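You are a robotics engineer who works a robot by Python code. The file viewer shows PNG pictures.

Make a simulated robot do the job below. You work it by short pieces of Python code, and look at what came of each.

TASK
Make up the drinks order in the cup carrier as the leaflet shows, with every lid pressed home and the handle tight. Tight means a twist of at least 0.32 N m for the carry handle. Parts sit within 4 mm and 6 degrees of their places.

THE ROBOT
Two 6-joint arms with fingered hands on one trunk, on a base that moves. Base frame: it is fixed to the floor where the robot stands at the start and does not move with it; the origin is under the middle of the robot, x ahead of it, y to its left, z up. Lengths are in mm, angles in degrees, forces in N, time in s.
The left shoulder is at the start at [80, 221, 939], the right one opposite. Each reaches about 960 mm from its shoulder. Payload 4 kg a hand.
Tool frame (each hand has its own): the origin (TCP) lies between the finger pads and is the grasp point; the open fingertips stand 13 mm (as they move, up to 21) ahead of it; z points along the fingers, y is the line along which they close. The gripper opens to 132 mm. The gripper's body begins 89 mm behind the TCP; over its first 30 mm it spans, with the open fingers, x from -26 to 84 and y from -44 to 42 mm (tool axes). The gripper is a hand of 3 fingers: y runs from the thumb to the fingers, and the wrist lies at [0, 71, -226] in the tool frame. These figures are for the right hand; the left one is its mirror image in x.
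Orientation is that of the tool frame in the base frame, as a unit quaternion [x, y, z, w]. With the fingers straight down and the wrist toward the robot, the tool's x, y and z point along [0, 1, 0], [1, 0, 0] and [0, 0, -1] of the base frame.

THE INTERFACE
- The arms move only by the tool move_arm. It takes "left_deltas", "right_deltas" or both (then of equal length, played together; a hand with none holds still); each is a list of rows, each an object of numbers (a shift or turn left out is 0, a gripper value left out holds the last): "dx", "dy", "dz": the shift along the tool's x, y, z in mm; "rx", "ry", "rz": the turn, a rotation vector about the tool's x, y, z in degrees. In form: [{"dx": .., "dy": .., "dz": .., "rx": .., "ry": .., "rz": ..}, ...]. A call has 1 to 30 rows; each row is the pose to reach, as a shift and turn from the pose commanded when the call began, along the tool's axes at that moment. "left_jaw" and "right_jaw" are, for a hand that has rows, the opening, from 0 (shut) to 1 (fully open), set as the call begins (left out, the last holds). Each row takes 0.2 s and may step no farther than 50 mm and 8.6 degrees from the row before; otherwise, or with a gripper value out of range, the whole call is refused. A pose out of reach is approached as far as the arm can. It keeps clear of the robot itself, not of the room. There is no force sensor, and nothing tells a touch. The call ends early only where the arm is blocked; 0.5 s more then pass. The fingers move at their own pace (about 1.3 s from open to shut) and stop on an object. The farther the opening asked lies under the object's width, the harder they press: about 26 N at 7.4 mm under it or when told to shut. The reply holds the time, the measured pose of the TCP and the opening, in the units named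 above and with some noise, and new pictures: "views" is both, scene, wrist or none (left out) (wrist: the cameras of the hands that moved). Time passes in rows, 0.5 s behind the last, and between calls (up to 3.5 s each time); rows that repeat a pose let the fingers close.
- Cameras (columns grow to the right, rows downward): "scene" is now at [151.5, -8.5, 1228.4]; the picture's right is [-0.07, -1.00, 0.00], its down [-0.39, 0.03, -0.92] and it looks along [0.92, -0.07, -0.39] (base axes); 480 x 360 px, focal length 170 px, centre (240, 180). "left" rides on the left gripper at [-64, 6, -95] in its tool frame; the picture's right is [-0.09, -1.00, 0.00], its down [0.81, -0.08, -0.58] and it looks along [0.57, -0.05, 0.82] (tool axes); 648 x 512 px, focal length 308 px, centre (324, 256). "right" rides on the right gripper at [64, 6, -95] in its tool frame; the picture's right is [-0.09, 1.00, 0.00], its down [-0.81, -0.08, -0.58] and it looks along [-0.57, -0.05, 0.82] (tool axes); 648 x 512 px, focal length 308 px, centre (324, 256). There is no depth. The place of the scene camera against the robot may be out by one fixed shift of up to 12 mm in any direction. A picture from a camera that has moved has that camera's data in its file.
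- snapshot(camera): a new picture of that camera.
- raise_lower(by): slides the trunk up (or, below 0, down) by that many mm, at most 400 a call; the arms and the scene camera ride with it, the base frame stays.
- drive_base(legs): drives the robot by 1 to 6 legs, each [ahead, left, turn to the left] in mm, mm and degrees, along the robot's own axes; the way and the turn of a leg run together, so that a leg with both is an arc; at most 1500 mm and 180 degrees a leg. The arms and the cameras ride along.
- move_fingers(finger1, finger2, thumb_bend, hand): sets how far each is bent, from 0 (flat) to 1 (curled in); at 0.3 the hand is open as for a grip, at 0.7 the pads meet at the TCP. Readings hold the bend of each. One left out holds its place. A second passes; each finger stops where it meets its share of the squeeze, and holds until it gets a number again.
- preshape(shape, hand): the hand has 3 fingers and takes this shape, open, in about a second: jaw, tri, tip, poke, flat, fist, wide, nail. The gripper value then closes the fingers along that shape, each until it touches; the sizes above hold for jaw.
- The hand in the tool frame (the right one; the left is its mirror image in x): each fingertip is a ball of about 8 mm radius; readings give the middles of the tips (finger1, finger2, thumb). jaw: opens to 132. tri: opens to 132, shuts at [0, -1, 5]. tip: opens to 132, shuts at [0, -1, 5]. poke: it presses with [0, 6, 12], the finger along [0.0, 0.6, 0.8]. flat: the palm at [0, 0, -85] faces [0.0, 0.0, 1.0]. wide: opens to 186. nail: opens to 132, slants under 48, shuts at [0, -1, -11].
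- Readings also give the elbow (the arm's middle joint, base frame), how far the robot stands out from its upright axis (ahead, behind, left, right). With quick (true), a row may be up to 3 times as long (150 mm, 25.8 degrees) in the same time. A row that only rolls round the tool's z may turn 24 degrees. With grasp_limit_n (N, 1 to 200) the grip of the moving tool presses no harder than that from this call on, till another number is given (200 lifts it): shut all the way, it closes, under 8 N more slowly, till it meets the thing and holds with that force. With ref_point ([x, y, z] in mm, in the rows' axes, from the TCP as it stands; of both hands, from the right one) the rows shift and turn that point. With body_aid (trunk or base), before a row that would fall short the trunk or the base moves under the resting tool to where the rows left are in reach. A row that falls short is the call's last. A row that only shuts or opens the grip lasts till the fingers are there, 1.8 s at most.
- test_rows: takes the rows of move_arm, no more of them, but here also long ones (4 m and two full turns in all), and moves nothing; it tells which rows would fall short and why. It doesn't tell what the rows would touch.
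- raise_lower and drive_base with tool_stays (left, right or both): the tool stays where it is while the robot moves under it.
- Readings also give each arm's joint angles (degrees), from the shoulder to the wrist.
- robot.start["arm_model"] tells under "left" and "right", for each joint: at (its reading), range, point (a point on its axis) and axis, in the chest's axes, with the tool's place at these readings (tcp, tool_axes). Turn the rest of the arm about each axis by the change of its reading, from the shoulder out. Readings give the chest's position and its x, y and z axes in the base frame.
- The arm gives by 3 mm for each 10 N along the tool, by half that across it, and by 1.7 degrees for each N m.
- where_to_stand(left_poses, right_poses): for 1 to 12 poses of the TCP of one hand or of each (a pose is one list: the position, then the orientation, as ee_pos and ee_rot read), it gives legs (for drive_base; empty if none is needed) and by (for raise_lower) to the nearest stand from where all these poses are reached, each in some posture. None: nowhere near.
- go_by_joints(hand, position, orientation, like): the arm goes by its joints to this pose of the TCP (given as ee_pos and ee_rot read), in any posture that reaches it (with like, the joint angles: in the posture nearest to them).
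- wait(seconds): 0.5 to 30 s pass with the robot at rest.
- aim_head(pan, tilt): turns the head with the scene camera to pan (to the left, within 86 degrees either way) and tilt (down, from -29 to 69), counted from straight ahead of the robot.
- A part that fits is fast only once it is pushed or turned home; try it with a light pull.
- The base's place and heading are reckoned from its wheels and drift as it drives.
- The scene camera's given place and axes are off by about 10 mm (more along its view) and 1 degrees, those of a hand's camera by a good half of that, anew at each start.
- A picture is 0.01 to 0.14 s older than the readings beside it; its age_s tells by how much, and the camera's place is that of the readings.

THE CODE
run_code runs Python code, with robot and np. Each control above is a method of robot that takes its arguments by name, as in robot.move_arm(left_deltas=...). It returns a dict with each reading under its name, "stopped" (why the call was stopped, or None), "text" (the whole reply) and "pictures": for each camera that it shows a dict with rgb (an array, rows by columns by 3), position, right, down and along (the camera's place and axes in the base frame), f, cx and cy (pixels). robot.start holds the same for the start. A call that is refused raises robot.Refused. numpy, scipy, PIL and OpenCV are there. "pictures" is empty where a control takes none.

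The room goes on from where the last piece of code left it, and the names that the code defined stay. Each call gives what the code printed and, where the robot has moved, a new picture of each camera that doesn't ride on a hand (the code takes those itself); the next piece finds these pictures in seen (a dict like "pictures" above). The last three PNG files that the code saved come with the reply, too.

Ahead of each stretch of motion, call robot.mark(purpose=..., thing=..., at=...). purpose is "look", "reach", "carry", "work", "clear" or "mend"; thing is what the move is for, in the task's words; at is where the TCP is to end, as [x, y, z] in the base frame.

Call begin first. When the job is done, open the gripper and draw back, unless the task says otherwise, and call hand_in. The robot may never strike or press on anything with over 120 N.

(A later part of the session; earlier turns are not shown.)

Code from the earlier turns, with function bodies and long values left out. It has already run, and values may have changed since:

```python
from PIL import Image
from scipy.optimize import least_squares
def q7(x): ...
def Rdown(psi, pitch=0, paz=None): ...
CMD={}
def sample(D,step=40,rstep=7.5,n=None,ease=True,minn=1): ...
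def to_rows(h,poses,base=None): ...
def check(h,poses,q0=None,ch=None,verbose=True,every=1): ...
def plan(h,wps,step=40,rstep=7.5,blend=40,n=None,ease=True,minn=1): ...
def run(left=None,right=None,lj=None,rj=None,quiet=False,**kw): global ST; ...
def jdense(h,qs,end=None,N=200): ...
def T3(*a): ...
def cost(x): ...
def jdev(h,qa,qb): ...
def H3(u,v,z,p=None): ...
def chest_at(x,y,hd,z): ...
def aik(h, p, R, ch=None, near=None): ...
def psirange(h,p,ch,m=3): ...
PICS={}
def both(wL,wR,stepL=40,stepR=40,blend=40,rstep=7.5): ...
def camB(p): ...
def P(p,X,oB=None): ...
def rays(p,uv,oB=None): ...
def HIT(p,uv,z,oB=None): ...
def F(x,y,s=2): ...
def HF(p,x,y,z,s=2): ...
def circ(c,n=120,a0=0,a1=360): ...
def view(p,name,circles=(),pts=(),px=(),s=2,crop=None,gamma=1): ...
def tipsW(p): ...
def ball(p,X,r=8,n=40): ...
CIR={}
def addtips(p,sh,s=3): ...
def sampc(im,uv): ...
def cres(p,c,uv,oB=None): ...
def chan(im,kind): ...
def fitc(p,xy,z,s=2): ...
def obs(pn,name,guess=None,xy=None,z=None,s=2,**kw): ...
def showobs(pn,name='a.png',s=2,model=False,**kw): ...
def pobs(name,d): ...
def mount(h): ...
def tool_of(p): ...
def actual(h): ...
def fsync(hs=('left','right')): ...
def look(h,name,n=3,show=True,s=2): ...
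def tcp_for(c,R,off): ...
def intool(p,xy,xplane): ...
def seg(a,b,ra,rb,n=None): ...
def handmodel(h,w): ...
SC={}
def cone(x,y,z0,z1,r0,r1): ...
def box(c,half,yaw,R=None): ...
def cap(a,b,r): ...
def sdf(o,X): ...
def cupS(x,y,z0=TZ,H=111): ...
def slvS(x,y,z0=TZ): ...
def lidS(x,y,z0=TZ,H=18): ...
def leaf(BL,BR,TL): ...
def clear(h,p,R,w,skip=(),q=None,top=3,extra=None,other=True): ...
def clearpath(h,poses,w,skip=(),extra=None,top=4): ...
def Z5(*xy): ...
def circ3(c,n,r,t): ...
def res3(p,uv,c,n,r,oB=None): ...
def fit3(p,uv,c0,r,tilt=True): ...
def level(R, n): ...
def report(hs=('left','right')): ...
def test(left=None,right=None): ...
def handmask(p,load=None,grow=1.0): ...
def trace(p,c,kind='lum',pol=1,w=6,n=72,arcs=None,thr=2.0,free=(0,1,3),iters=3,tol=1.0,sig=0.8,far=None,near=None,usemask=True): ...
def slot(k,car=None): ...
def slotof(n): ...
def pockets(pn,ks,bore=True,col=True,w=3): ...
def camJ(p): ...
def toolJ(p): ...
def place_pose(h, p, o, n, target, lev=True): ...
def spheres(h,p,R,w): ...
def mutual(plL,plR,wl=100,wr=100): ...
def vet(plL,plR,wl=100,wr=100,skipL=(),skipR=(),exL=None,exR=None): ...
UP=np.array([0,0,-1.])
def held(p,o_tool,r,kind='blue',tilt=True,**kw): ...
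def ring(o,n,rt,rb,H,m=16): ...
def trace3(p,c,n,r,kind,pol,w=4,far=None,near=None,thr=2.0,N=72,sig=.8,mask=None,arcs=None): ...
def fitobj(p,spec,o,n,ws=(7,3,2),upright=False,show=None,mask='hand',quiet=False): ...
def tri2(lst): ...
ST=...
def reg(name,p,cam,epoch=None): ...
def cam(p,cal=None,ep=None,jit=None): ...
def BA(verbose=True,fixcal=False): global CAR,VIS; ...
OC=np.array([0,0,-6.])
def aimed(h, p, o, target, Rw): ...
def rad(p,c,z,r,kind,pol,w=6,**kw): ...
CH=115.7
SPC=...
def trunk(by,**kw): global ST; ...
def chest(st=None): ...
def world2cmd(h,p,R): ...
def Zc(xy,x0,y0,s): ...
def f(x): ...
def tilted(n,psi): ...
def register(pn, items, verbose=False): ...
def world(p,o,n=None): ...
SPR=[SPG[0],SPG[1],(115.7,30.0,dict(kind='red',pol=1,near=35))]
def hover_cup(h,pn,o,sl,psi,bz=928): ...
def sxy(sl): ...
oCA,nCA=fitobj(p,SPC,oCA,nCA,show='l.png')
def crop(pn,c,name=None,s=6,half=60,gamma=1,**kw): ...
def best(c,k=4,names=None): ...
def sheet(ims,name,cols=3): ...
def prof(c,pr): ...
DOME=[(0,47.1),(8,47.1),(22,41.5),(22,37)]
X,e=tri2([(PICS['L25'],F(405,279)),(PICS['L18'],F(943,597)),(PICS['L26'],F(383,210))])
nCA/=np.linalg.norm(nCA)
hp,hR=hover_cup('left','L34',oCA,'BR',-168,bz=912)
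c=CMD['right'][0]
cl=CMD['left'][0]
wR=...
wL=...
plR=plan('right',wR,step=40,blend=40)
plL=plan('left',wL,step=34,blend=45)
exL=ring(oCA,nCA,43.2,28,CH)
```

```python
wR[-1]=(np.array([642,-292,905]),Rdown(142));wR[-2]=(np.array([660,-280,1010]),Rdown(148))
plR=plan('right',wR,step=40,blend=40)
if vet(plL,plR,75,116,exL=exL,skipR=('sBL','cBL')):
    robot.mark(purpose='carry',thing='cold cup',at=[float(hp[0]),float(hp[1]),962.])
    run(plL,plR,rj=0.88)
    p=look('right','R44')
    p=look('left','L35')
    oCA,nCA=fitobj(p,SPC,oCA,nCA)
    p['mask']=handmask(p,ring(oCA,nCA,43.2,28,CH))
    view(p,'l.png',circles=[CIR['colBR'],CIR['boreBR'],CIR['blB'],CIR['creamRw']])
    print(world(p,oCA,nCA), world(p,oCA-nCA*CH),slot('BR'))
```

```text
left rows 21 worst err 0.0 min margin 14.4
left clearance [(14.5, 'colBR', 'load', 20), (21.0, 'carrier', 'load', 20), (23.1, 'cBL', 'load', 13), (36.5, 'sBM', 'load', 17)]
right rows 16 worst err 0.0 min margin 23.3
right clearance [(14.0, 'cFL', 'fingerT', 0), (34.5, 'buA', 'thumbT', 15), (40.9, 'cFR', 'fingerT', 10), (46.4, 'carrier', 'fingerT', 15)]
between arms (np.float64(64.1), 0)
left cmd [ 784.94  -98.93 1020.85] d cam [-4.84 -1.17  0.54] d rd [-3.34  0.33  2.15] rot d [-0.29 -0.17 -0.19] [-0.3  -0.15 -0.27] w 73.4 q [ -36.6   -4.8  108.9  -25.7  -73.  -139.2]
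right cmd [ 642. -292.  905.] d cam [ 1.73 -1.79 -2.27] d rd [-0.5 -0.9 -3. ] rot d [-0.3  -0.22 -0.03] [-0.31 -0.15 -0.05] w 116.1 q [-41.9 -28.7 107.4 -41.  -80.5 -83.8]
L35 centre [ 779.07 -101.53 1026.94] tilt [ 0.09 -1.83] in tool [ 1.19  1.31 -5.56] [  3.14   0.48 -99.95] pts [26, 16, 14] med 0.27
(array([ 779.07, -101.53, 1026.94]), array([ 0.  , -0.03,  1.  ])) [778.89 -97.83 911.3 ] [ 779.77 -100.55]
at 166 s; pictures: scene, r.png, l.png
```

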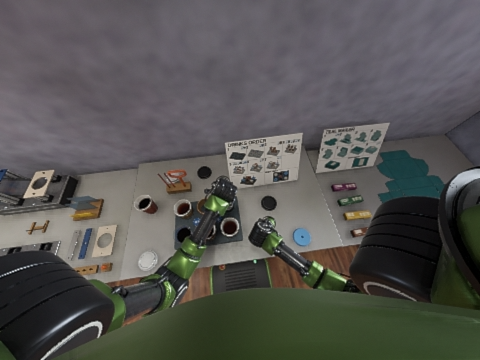

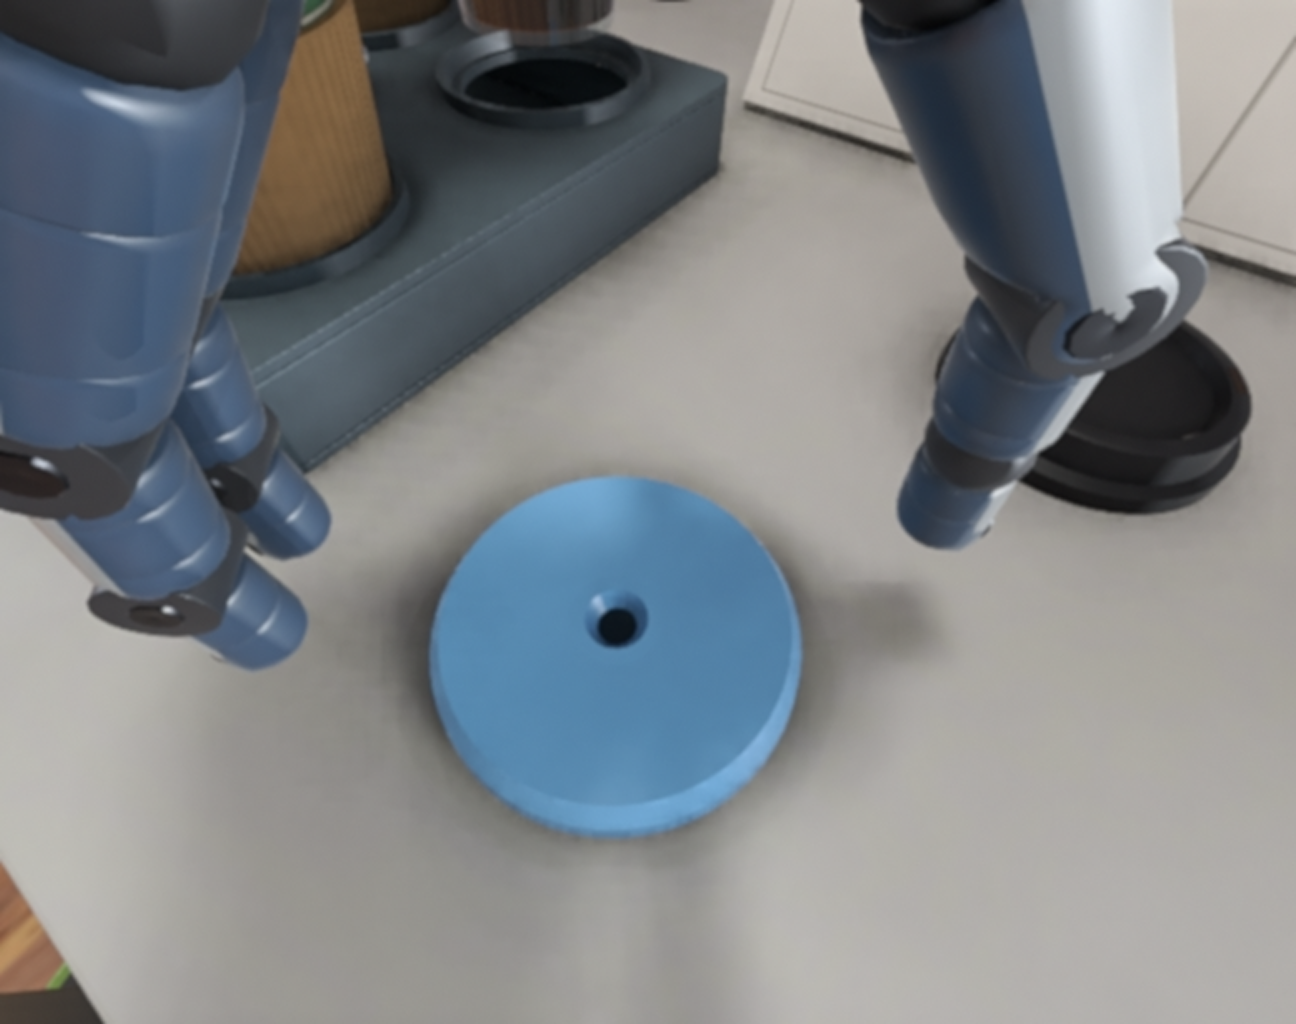

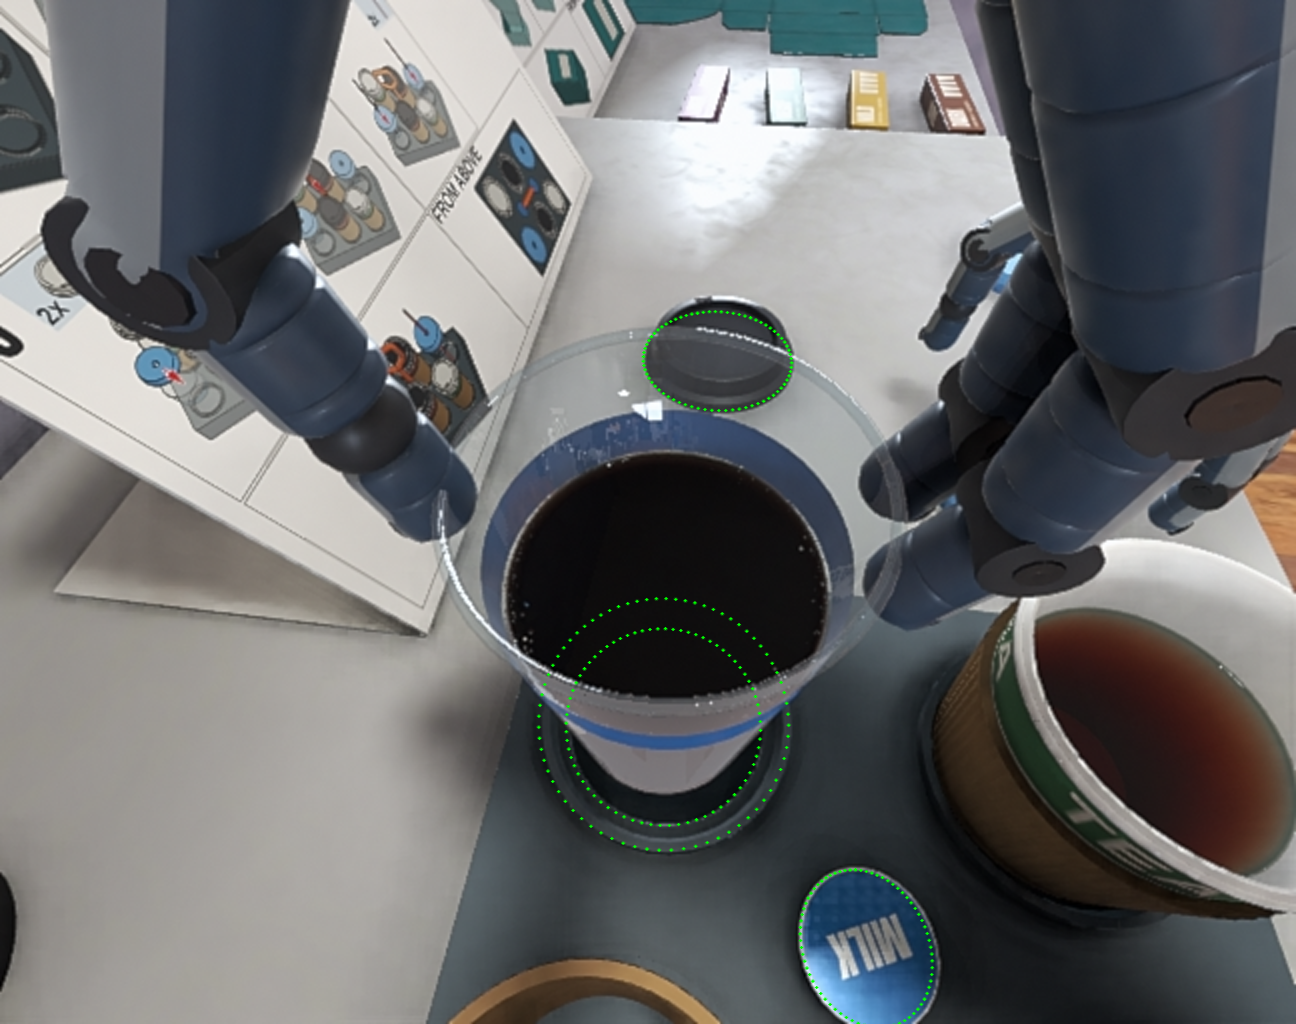

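```python
p=PICS['L35']
c1,u1=trace(p,CIR['colBR'],kind='lum',pol=1,w=4,near=70,free=(0,1),usemask=False);print(c1-CIR['colBR'],len(u1))
c2,u2=trace(p,CIR['boreBR'],kind='lum',pol=-1,w=4,near=70,free=(0,1),usemask=False);print(c2-CIR['boreBR'],len(u2))
c3,u3=trace(p,CIR['creamRw'],kind='blue',w=5,free=(0,1),usemask=False);print(c3-CIR['creamRw'],len(u3))
c4,u4=trace(p,np.array([779,-98,911.3,27.8]),kind='lum',pol=1,w=4,near=50,free=(0,1),usemask=False);print(c4,len(u4))
p=PICS['R44']
cb=np.r_[HF(p,617,618,863)]
print(cb)
ct,ut=trace(p,np.r_[cb[:2],863,44],kind='blue',pol=1,w=8,far=60,free=(0,1,3),usemask=False);print(ct,len(ut))
cn,un=trace(p,np.r_[cb[:2],850.5,46],kind='blue',pol=1,w=8,near=80,free=(0,1,3),usemask=False);print(cn,len(un))
ch_,uh=trace(p,np.r_[cb[:2],863,7.5],kind='lum',pol=0,w=2,free=(0,1,3),usemask=False);print(ch_,len(uh))
view(p,'r.png',circles=[ct,cn,ch_,np.r_[779,-98,911.3,27.8],CIR['colBR']],s=3,crop=(150,0,480,440))
```

```text
[-1.27  0.16  0.    0.  ] 28
[-0.84 -1.06  0.    0.  ] 28
[-0.95  0.26  0.    0.  ] 60
[778.88 -97.8  911.3   27.8 ] 20
[ 641.04 -294.46  863.  ]
[ 641.27 -293.55  863.     42.96] 24
[ 641.91 -293.58  850.5    47.74] 30
[ 641.08 -294.11  863.      7.58] 51
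at 166 s; pictures: r.png
```

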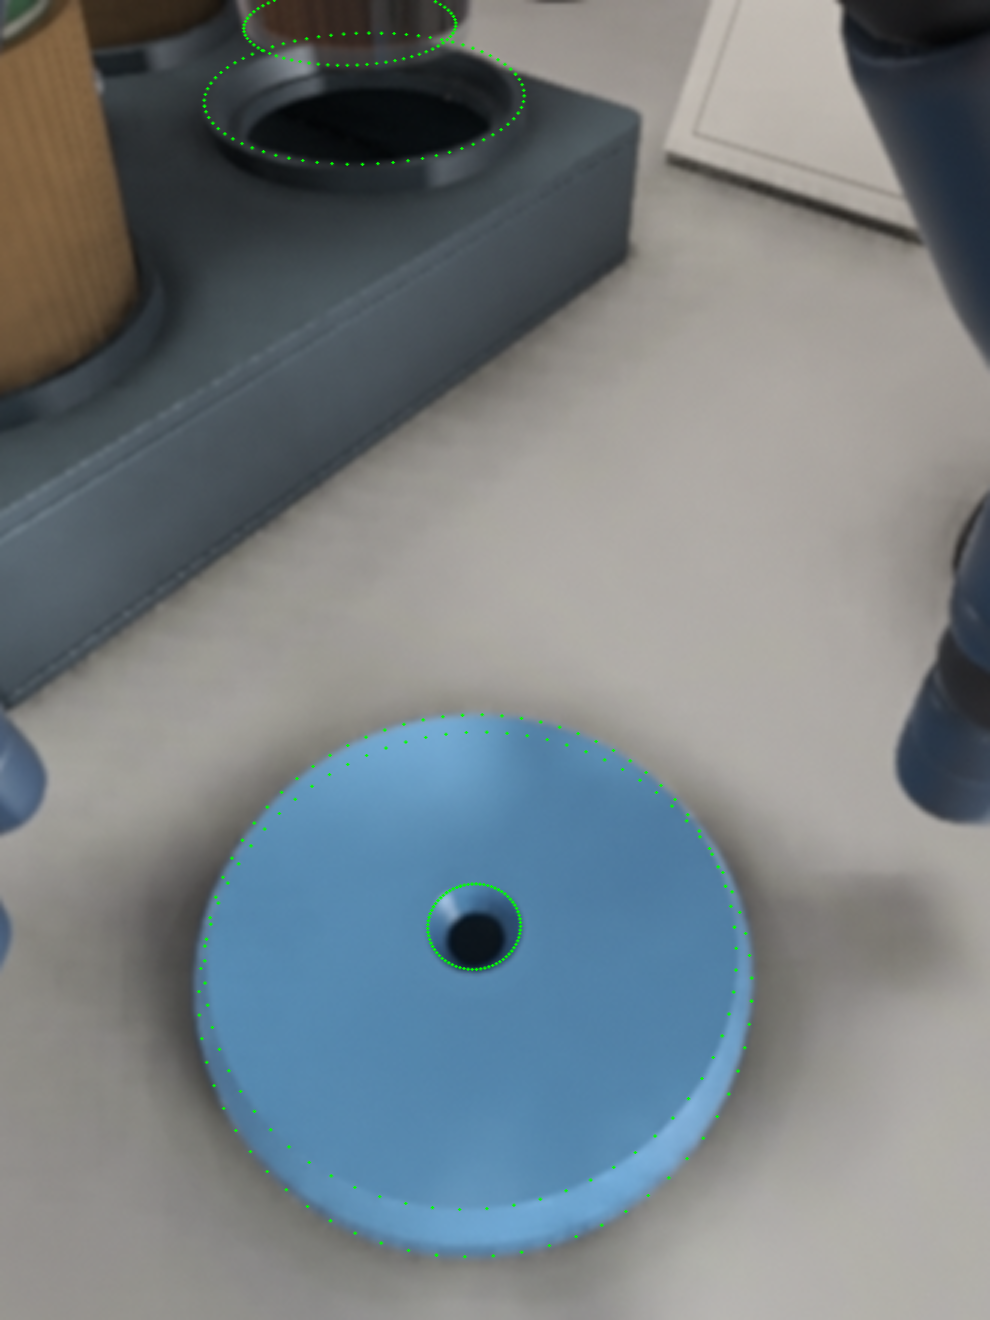

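```python
nC2=np.array([.027,.004,-1]);nC2/=np.linalg.norm(nC2)
bot=oCA-nCA*CH;oC2=bot+nC2*CH
tp,tR=place_pose('left',PICS['L35'],oC2,nC2,np.r_[778.8,-100.5,852.6+CH])
p=PICS['R44'];t,R=p['tool']
lc=np.array([641.3,-293.8,863.0])
gR=level(R,np.array([0,0,-1.]))
gp,gRc=aimed('right',p,np.array([0,-1.0,0]),lc,gR)
print(tp,gp,t)
plL,plR=both([(tp+[0,0,38],tR),(tp,tR)],[(gp+[0,0,18],gRc),(gp,gRc)],14,14,blend=20)
if vet(plL,plR,75,116,skipR=('buA',)):
    robot.mark(purpose='carry',thing='cold cup',at=[float(x) for x in tp])
    run(plL,plR)
    p=look('left','L36');o2,n2=fitobj(p,SPC[:2],oC2,nC2,upright=True,show='l.png')
    p=look('right','R45');print(p['tool'][0])
```

```text
[784.7  -98.57 962.17] [ 638.79 -291.39  865.27] [ 643.73 -293.79  902.73]
left rows 6 worst err 0.0 min margin 33.2
left clearance [(31.0, 'cFR', 'fingerM', 5), (41.0, 'sFR', 'fingerT', 5), (53.0, 'colBR', 'fingerT', 5), (55.0, 'creamR', 'fingerT', 5)]
right rows 6 worst err 0.0 min margin 35.3
right clearance [(44.5, 'carrier', 'fingerM', 4), (68.3, 'blB', 'thumbT', 5), (77.7, 'sFR', 'fingerM', 0), (78.8, 'colFR', 'fingerM', 5)]
between arms (np.float64(99.5), 5)
left cmd [784.7  -98.57 962.17] d cam [-4.38 -2.16  2.43] d rd [-5.   -1.23  3.03] rot d [ 0.04  0.07 -0.11] [-0.14  0.18 -0.1 ] w 73.4 q [ -35.8   -5.7  100.1  -25.9  -63.7 -135. ]
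right cmd [ 638.79 -291.39  865.27] d cam [ 2.06 -0.98 -1.28] d rd [ 0.71 -1.51 -1.27] rot d [-0.12 -0.28 -0.03] [-0.2  -0.17 -0.05] w 116.1 q [-42.3 -27.   99.5 -41.5 -75.9 -79.1]
L36 centre [ 779.25 -102.12  969.72] tilt [-0.  0.] in tool [ 1.24  1.38 -5.1 ] [  2.05   0.7  -99.98] pts [30, 15] med 0.33
[ 640.85 -292.38  863.99]
at 168 s; pictures: scene, l.png, r.png
```

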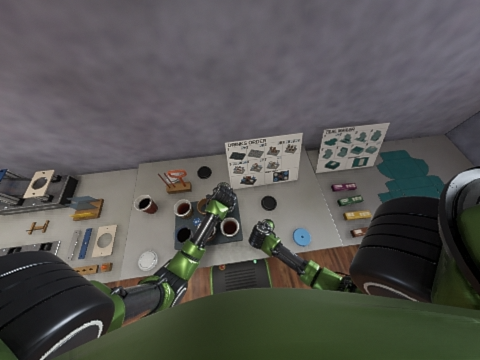

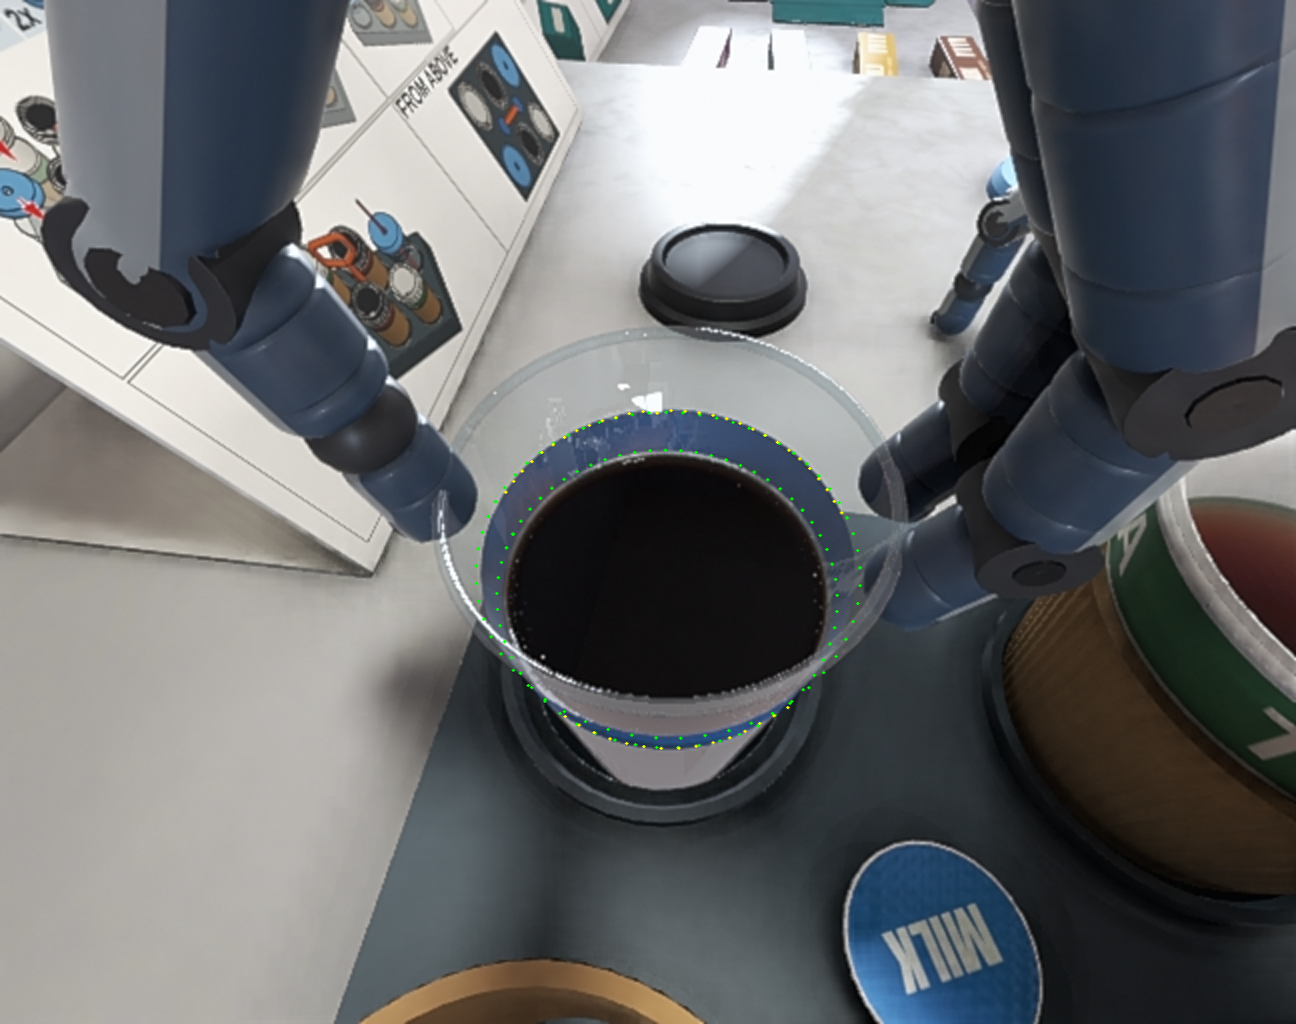

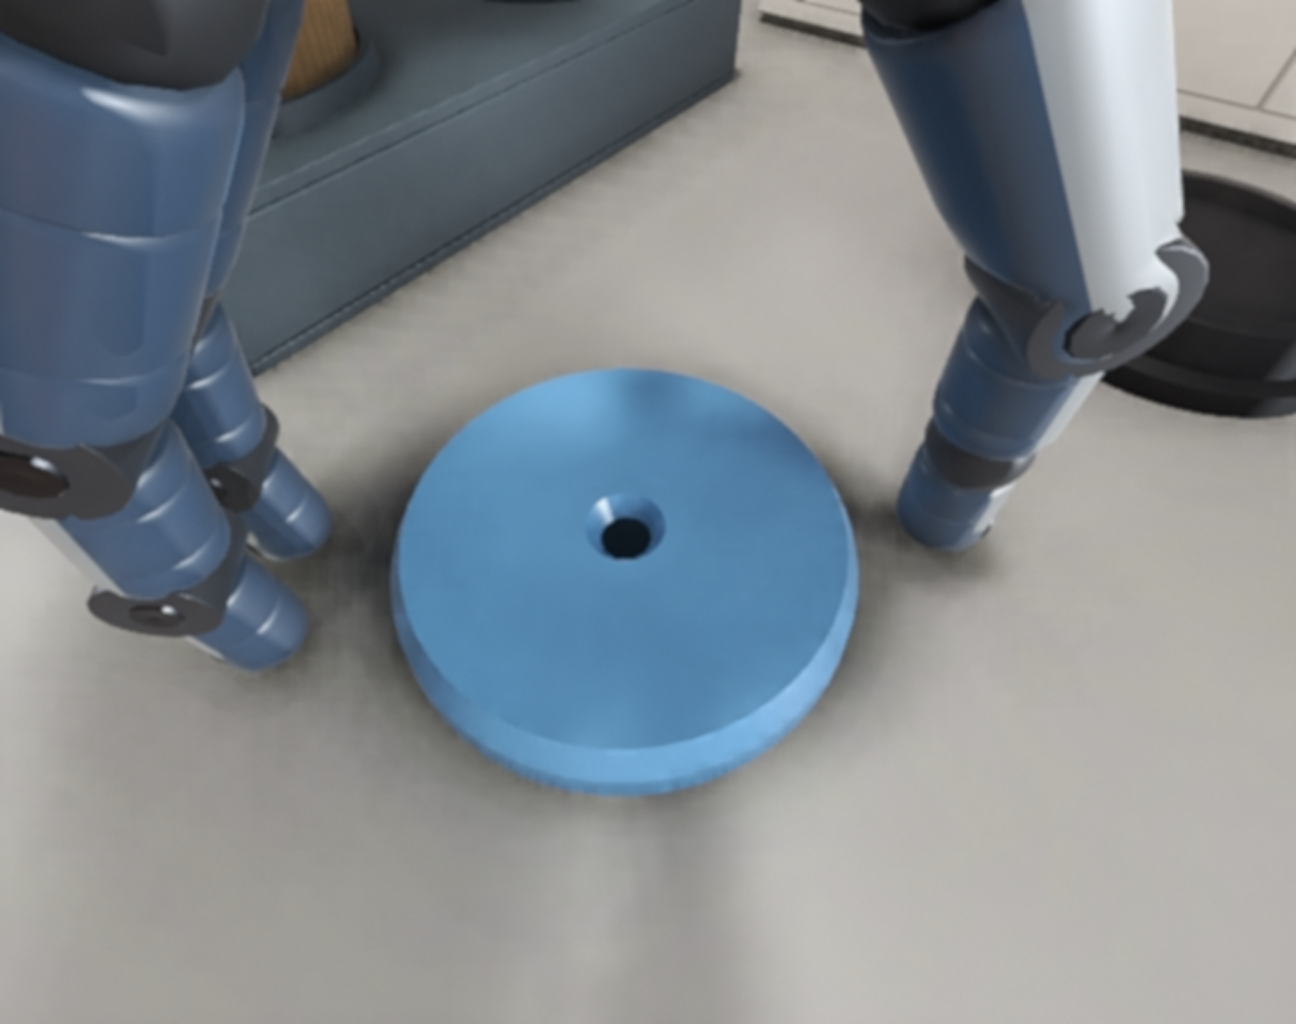

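```python
res={}
for pn in ('R44','R45'):
    p=PICS[pn];g=np.r_[641.3,-293.8]
    c1,u1=trace(p,np.r_[g,863,43],kind='blue',pol=1,w=6,far=55,free=(0,1,3),usemask=False)
    c2,u2=trace(p,np.r_[c1[:3],43],kind='lum',pol=-1,w=3,near=60,free=(0,1),usemask=False,thr=.6)
    c3,u3=trace(p,np.r_[g,850.5,47.5],kind='blue',pol=1,w=6,near=50,free=(0,1),usemask=False)
    c4,u4=trace(p,np.r_[c1[:3],7.5],kind='lum',pol=0,w=3,free=(0,1,3),usemask=False)
    print(pn,c1,len(u1),c2,len(u2),c3,len(u3),c4,len(u4));res[pn]=(np.r_[u1,u2],u3,u4)
def f(x):
    r=[]
    for k,pn in enumerate(res):
        p=PICS[pn];c=x[:3]+(x[6:9] if k else 0)
        r+=[cres(p,np.r_[c,x[3]],res[pn][0]),cres(p,np.r_[c[:2],c[2]-x[4],x[5]],res[pn][1])]
    return np.r_[np.concatenate(r),x[6:9]/1.0,(x[5]-47)/.5]
s=least_squares(f,[641,-294,863,43,13,47,0,0,0],loss='cauchy',f_scale=.5);print(s.x,np.median(np.abs(s.fun)))
x=s.x;c=x[:3]+x[6:9]
view(PICS['R45'],'r.png',circles=[np.r_[c,x[3]],np.r_[c[:2],c[2]-x[4],x[5]],np.r_[c[:2],c[2]-x[4]+6,x[5]]],s=4,crop=(180,170,450,410))
print(ST['right_fingertips'])
```

```text
R44 [ 641.3  -293.51  863.     42.91] 22 [ 641.55 -293.56  863.     43.  ] 19 [ 641.72 -293.78  850.5    47.5 ] 20 [ 641.09 -294.09  863.      7.58] 51
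R45 [ 641.86 -292.38  863.     42.95] 22 [ 642.02 -292.7   863.     43.  ] 18 [ 642.07 -292.81  850.5    47.5 ] 20 [ 641.36 -293.34  863.      7.65] 50
[ 641.18 -294.08  864.13   42.57   13.05   47.01    0.38    0.87   -0.05] 0.15065354733913525
[[12.7, 66.9, 5.7], [-12.0, 66.1, 4.0], [0.1, -67.0, 3.2]]
at 168 s; pictures: r.png
```

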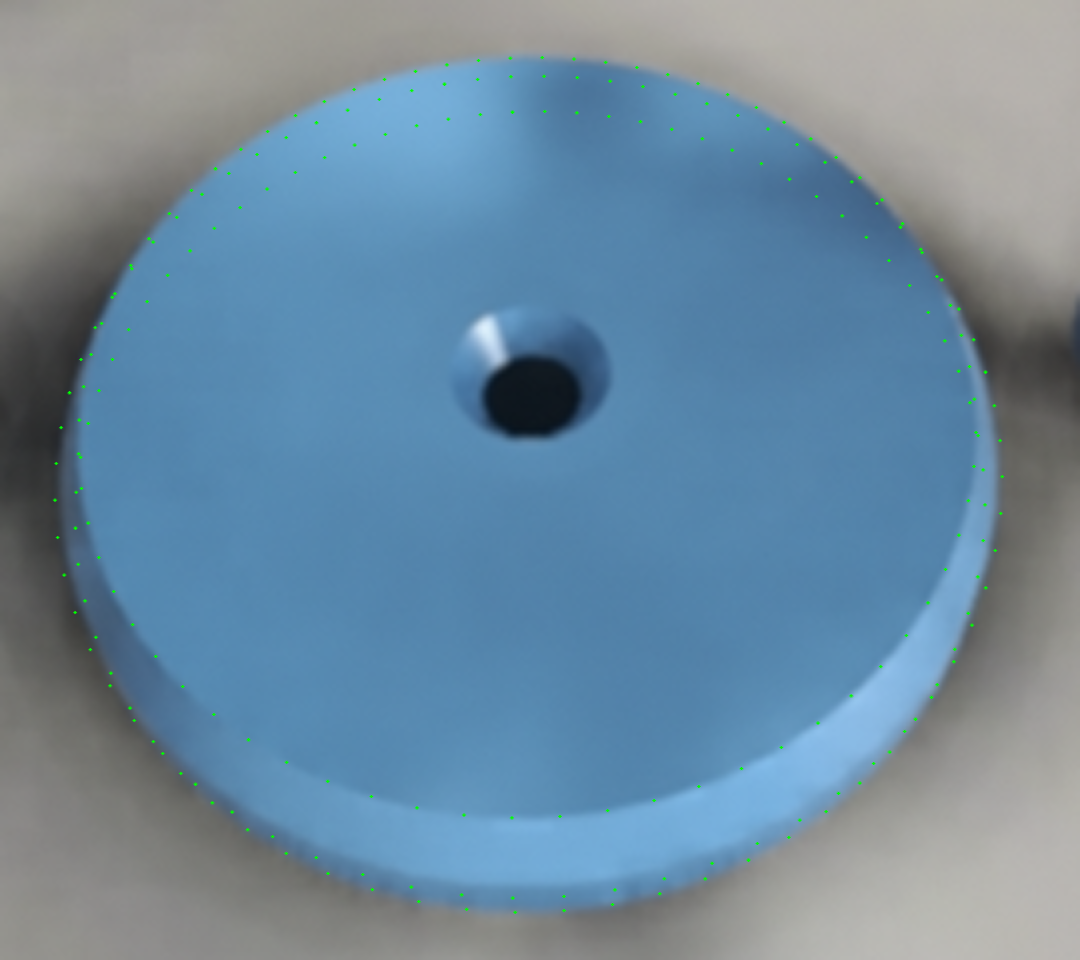

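```python
SPB=[(0,42.6,dict(kind='blue',pol=1,far=55)),(0,42.6,dict(kind='lum',pol=-1,near=55,thr=.6)),(14.2,46.2,dict(kind='blue',pol=1,near=40))]
robot.mark(purpose='reach',thing='blue lid',at=[float(x) for x in gp])
run([CMD['left']],[(CMD['right'][0]+[0,0,-1.0],CMD['right'][1])],lj=0.79,rj=0,grasp_limit_n=20)
p=look('left','L37');o2,n2=fitobj(p,SPC[:2],oC2,nC2,upright=True,show='l.png')
p=look('right','R46');oB,nB=fitobj(p,SPB,np.array([0,-1,-1.]),np.array([0,0,-1.]),ws=(5,3,2),show='r.png')
print(ST['right_fingertips'])
SC['cBR']=cone(779.8,-100.8,853,969.5,28,43.2);SC.pop('buA',None)
```

```text
left cmd [784.7  -98.57 962.17] d cam [-4.9  -0.24  2.93] d rd [-5.4  -0.63  2.53] rot d [ 0.04  0.04 -0.09] [-0.12  0.02 -0.1 ] w 103.6 q [ -35.7   -5.7  100.   -25.9  -63.6 -135.1]
right cmd [ 638.79 -291.39  864.27] d cam [ 1.75 -0.45  0.23] d rd [ 0.41 -1.31 -0.47] rot d [ 0.04 -0.25 -0.08] [ 0.11 -0.02  0.05] w 83.5 q [-42.  -27.   99.5 -41.3 -75.6 -79.4]
L37 centre [ 778.82 -100.45  971.4 ] tilt [-0.  0.] in tool [ 1.52  1.35 -6.26] [  2.05   0.64 -99.98] pts [35, 16] med 0.12
R46 centre [ 637.76 -290.35  866.5 ] tilt [1.42 1.19] in tool [ 0.53  3.12 -1.98] [ -3.66  -0.33 -99.93] pts [22, 19, 16] med 0.27
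[[12.4, 52.3, 5.7], [-12.8, 52.1, 5.4], [0.3, -49.5, 2.7]]
at 169 s; pictures: scene, l.png, r.png
```

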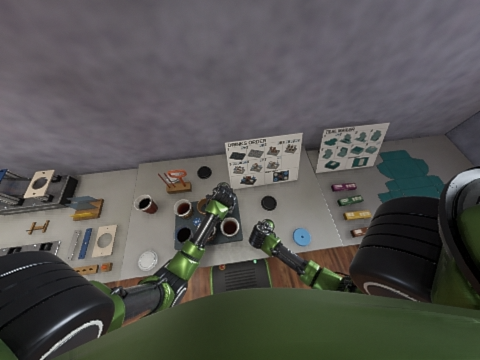

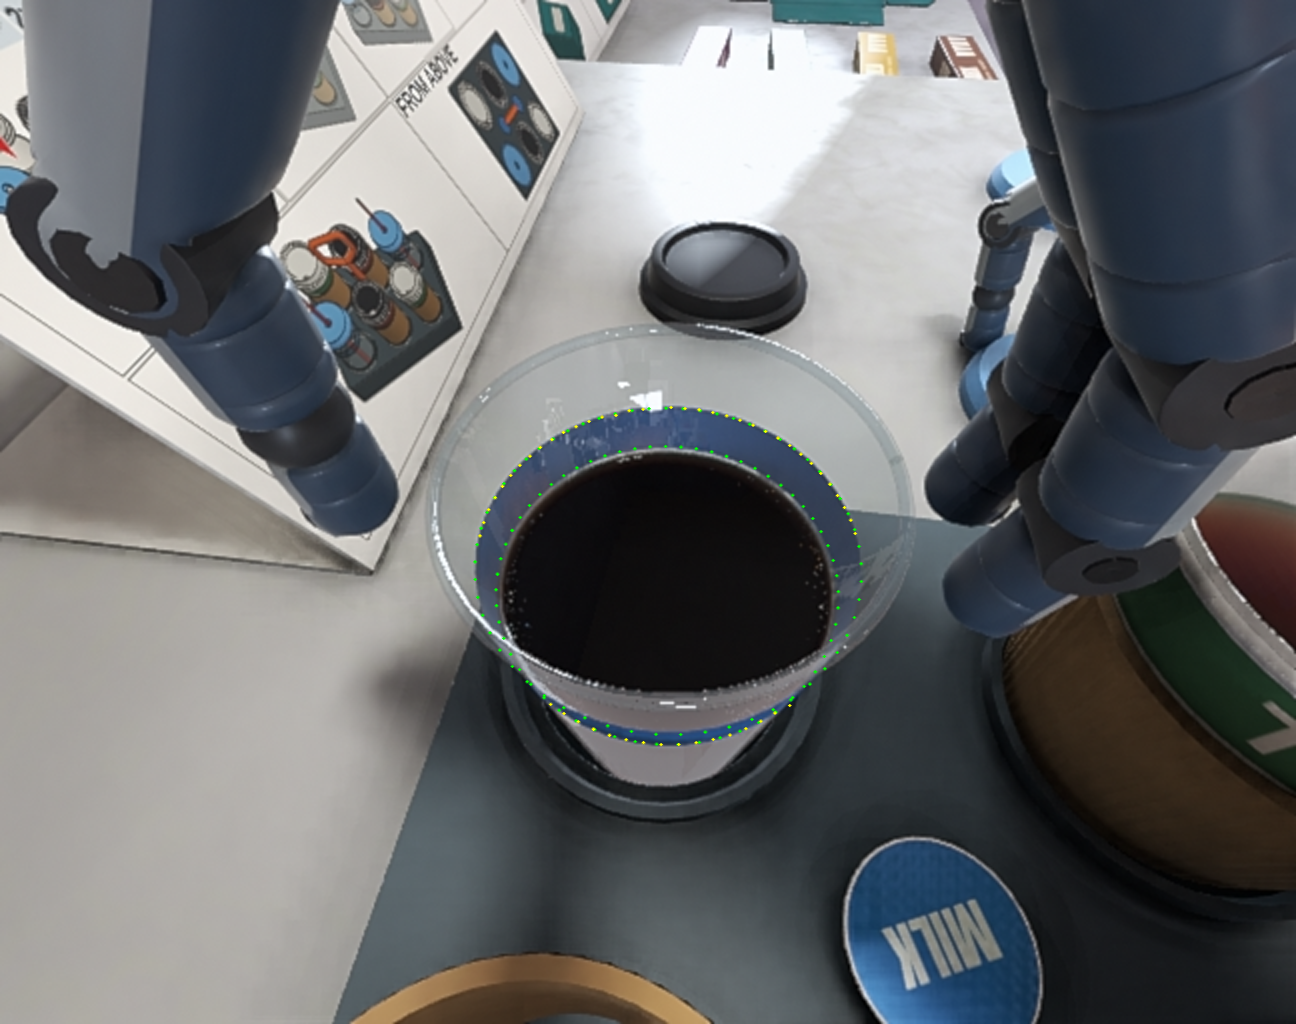

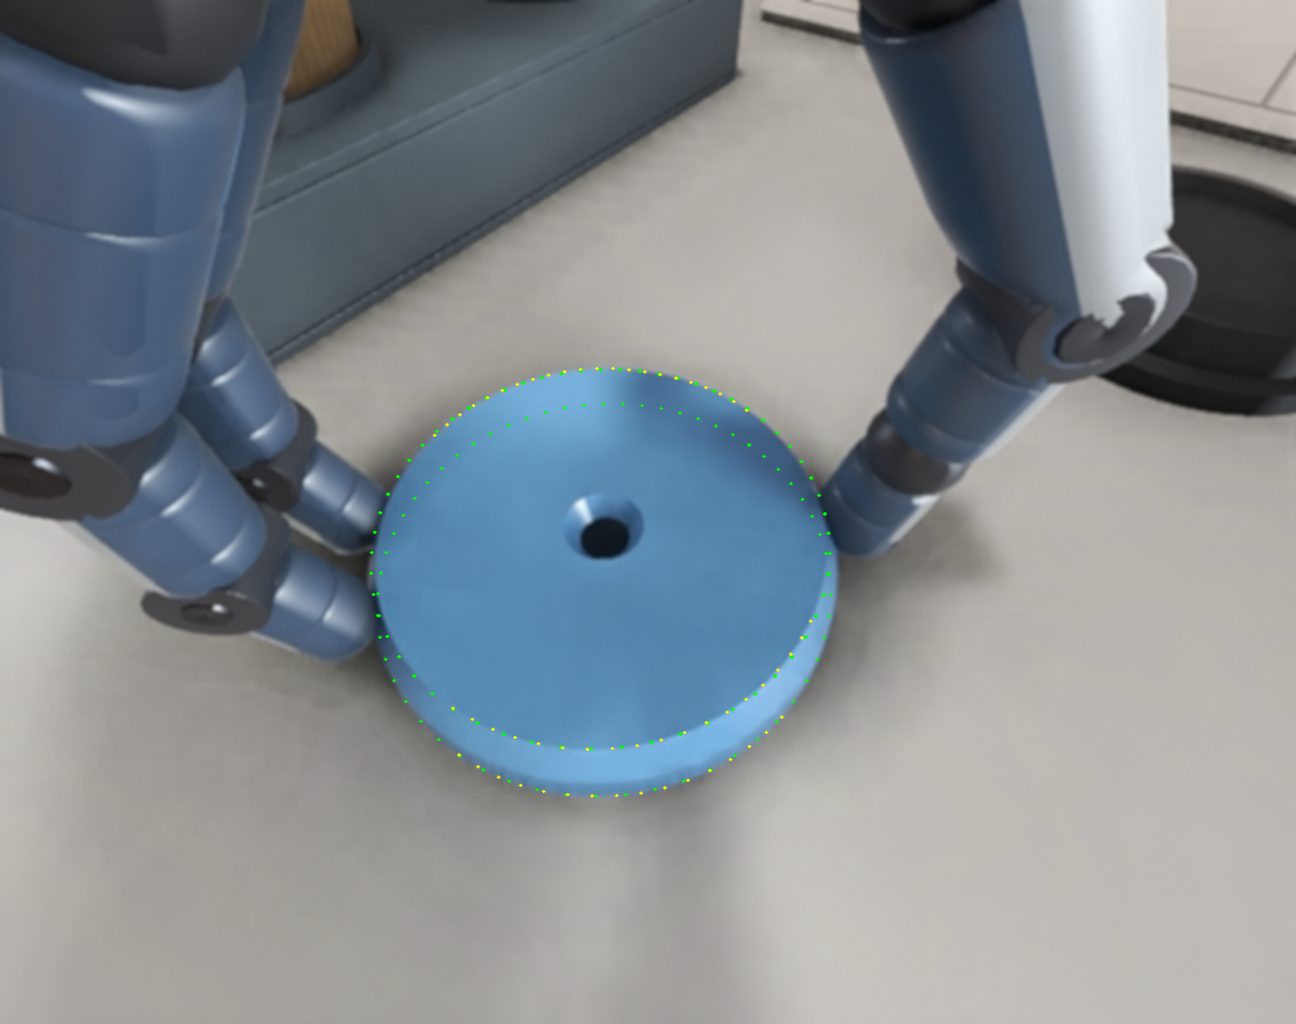

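```python
p=PICS['R46'];oB0,nB0=fitobj(p,SPB,oB,np.array([0,0,-1.]),ws=(3,2),upright=True)
cl=CMD['left'][0]
wL=[(np.r_[cl[:2],1030],CMD['left'][1]),(np.array([760,130,1035]),Rdown(-140)),(np.array([775,338.5,1025]),Rdown(-108)),(np.array([775,338.5,1005]),Rdown(-108))]
plL=plan('left',wL,step=42,blend=35);print(len(plL))
if vet(plL,None,108,84,skipL=('cBR',)):
    robot.mark(purpose='reach',thing='coffee cup',at=[771.5,337.,959.])
    run(plL,None,lj=0.82)
    p=look('left','L38');t,R=p['tool']
    oRB,nRB=fitobj(p,SPR,R.T@(np.array([771.5,337,965.5])-t),R.T@UP,upright=True,show='l.png')
```

```text
R46 centre [ 638.03 -289.71  864.8 ] tilt [ 0. -0.] in tool [-0.14  3.3  -0.29] [  -0.51    0.34 -100.  ] pts [22, 19, 6] med 0.17
14
left rows 14 worst err 0.0 min margin 26.2
left clearance [(22.7, 'cFR', 'fingerT', 0), (28.6, 'redB', 'fingerT', 13), (36.0, 'sFR', 'fingerT', 0), (48.0, 'cBL', 'fingerT', 9)]
between arms (np.float64(108.7), 0)
left cmd [ 775.   338.5 1005. ] d cam [-4.49 -1.25  1.16] d rd [-4.4  1.   3.6] rot d [-0.23 -0.19 -0.09] [-0.26 -0.19  0.05] w 107.5 q [  24.4    4.2   96.3  -25.4  -69.3 -138.6]
L38 centre [772.94 338.44 962.74] tilt [-0.  0.] in tool [ 1.76 -2.01 43.42] [   0.43    0.28 -100.  ] pts [24, 20, 14] med 0.20
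at 173 s; pictures: scene, l.png
```

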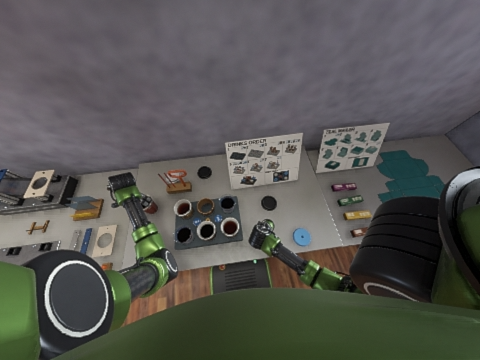

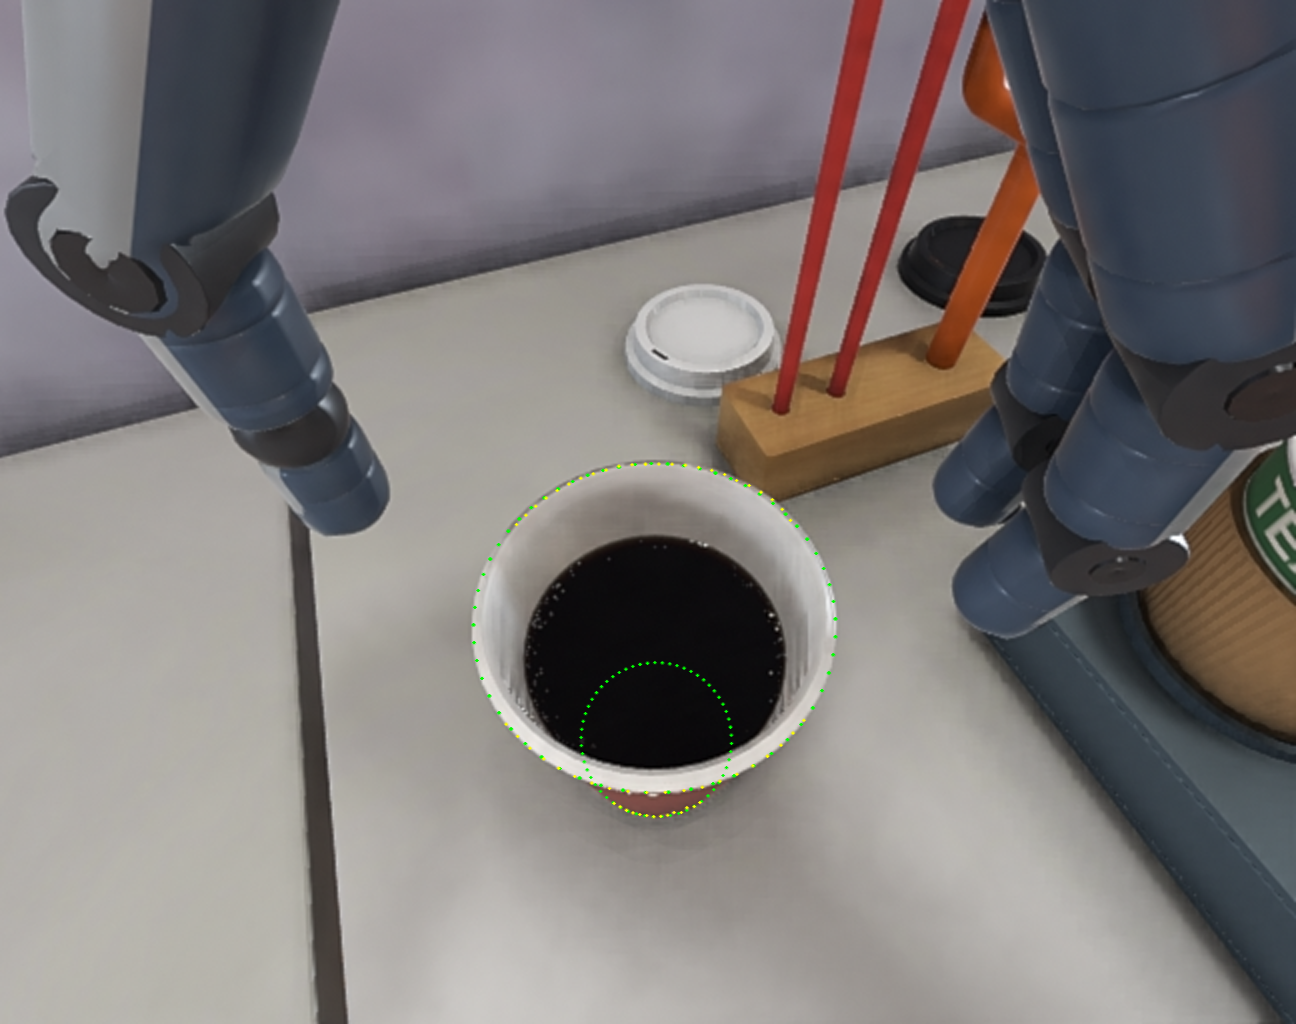

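```python
p=PICS['L38'];t,R=p['tool'];cw=t+R@oRB;co=cam(p)[0];cw=co+(cw-co)*(965-co[2])/(cw[2]-co[2]);o=R.T@(cw-t);print(o)
gp=CMD['left'][0]+R@(o-(np.array(OC)+[0,1.0,0]))
robot.mark(purpose='reach',thing='coffee cup',at=[float(x) for x in gp])
run(plan('left',[(gp+[0,0,22],CMD['left'][1]),(gp,CMD['left'][1])],step=18,blend=20))
p=look('left','L39');oRB,nRB=fitobj(p,SPR,np.array(OC,float),nRB,upright=True)
if np.abs(oRB-np.array(OC)).max()<3.5:
    run([CMD['left']],None,lj=0,grasp_limit_n=12)
    p=look('left','L40');oRB,nRB=fitobj(p,SPR,oRB,nRB,show='l.png')
SC.pop('redB',None)
hp,hR=hover_cup('left','L40',oRB,'BM',-168)
cl=CMD['left'][0]
wL=[(np.r_[cl[:2],1095],Rdown(-112)),(np.array([755,180,1108]),Rdown(-142)),(np.r_[hp[:2],1108],hR),(hp,hR)]
plL=plan('left',wL,step=32,blend=40);print(len(plL),hp)
exL=ring(oRB,nRB,44.5,30,CH)
vet(plL,None,75,84,exL=exL,skipL=('sBM',))
```

```text
[ 0.58 -1.88 41.16]
left cmd [776.6  340.87 957.83] d cam [-4.18 -2.13  0.94] d rd [-4.8  -1.27  1.87] rot d [-0.09 -0.14 -0.14] [-0.26 -0.19  0.05] w 107.5 q [  24.4    4.7   87.7  -27.   -62.  -134.7]
L39 centre [771.93 338.61 965.23] tilt [ 0. -0.] in tool [-0.41  0.28 -6.46] [   0.27    0.07 -100.  ] pts [24, 18, 12] med 0.27
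left cmd [776.6  340.87 957.83] d cam [-4.29 -1.93  0.73] d rd [-4.9  -1.07  1.67] rot d [-0.08 -0.13 -0.14] [-0.26 -0.19  0.05] w 76.0 q [  24.4    4.7   87.7  -27.   -62.  -134.7]
L40 centre [771.71 338.3  965.57] tilt [-0.05 -0.19] in tool [-0.34  0.8  -7.  ] [   0.28    0.41 -100.  ] pts [19, 18, 13] med 0.25
18 [ 767.99   15.29 1035.97]
left rows 18 worst err 0.0 min margin 11.1
left clearance [(28.3, 'cBL', 'load', 9), (30.6, 'colBM', 'load', 17), (36.1, 'sBL', 'load', 17), (37.1, 'carrier', 'load', 17)]
between arms (np.float64(202.2), 17)
at 176 s; pictures: scene, l.png
```

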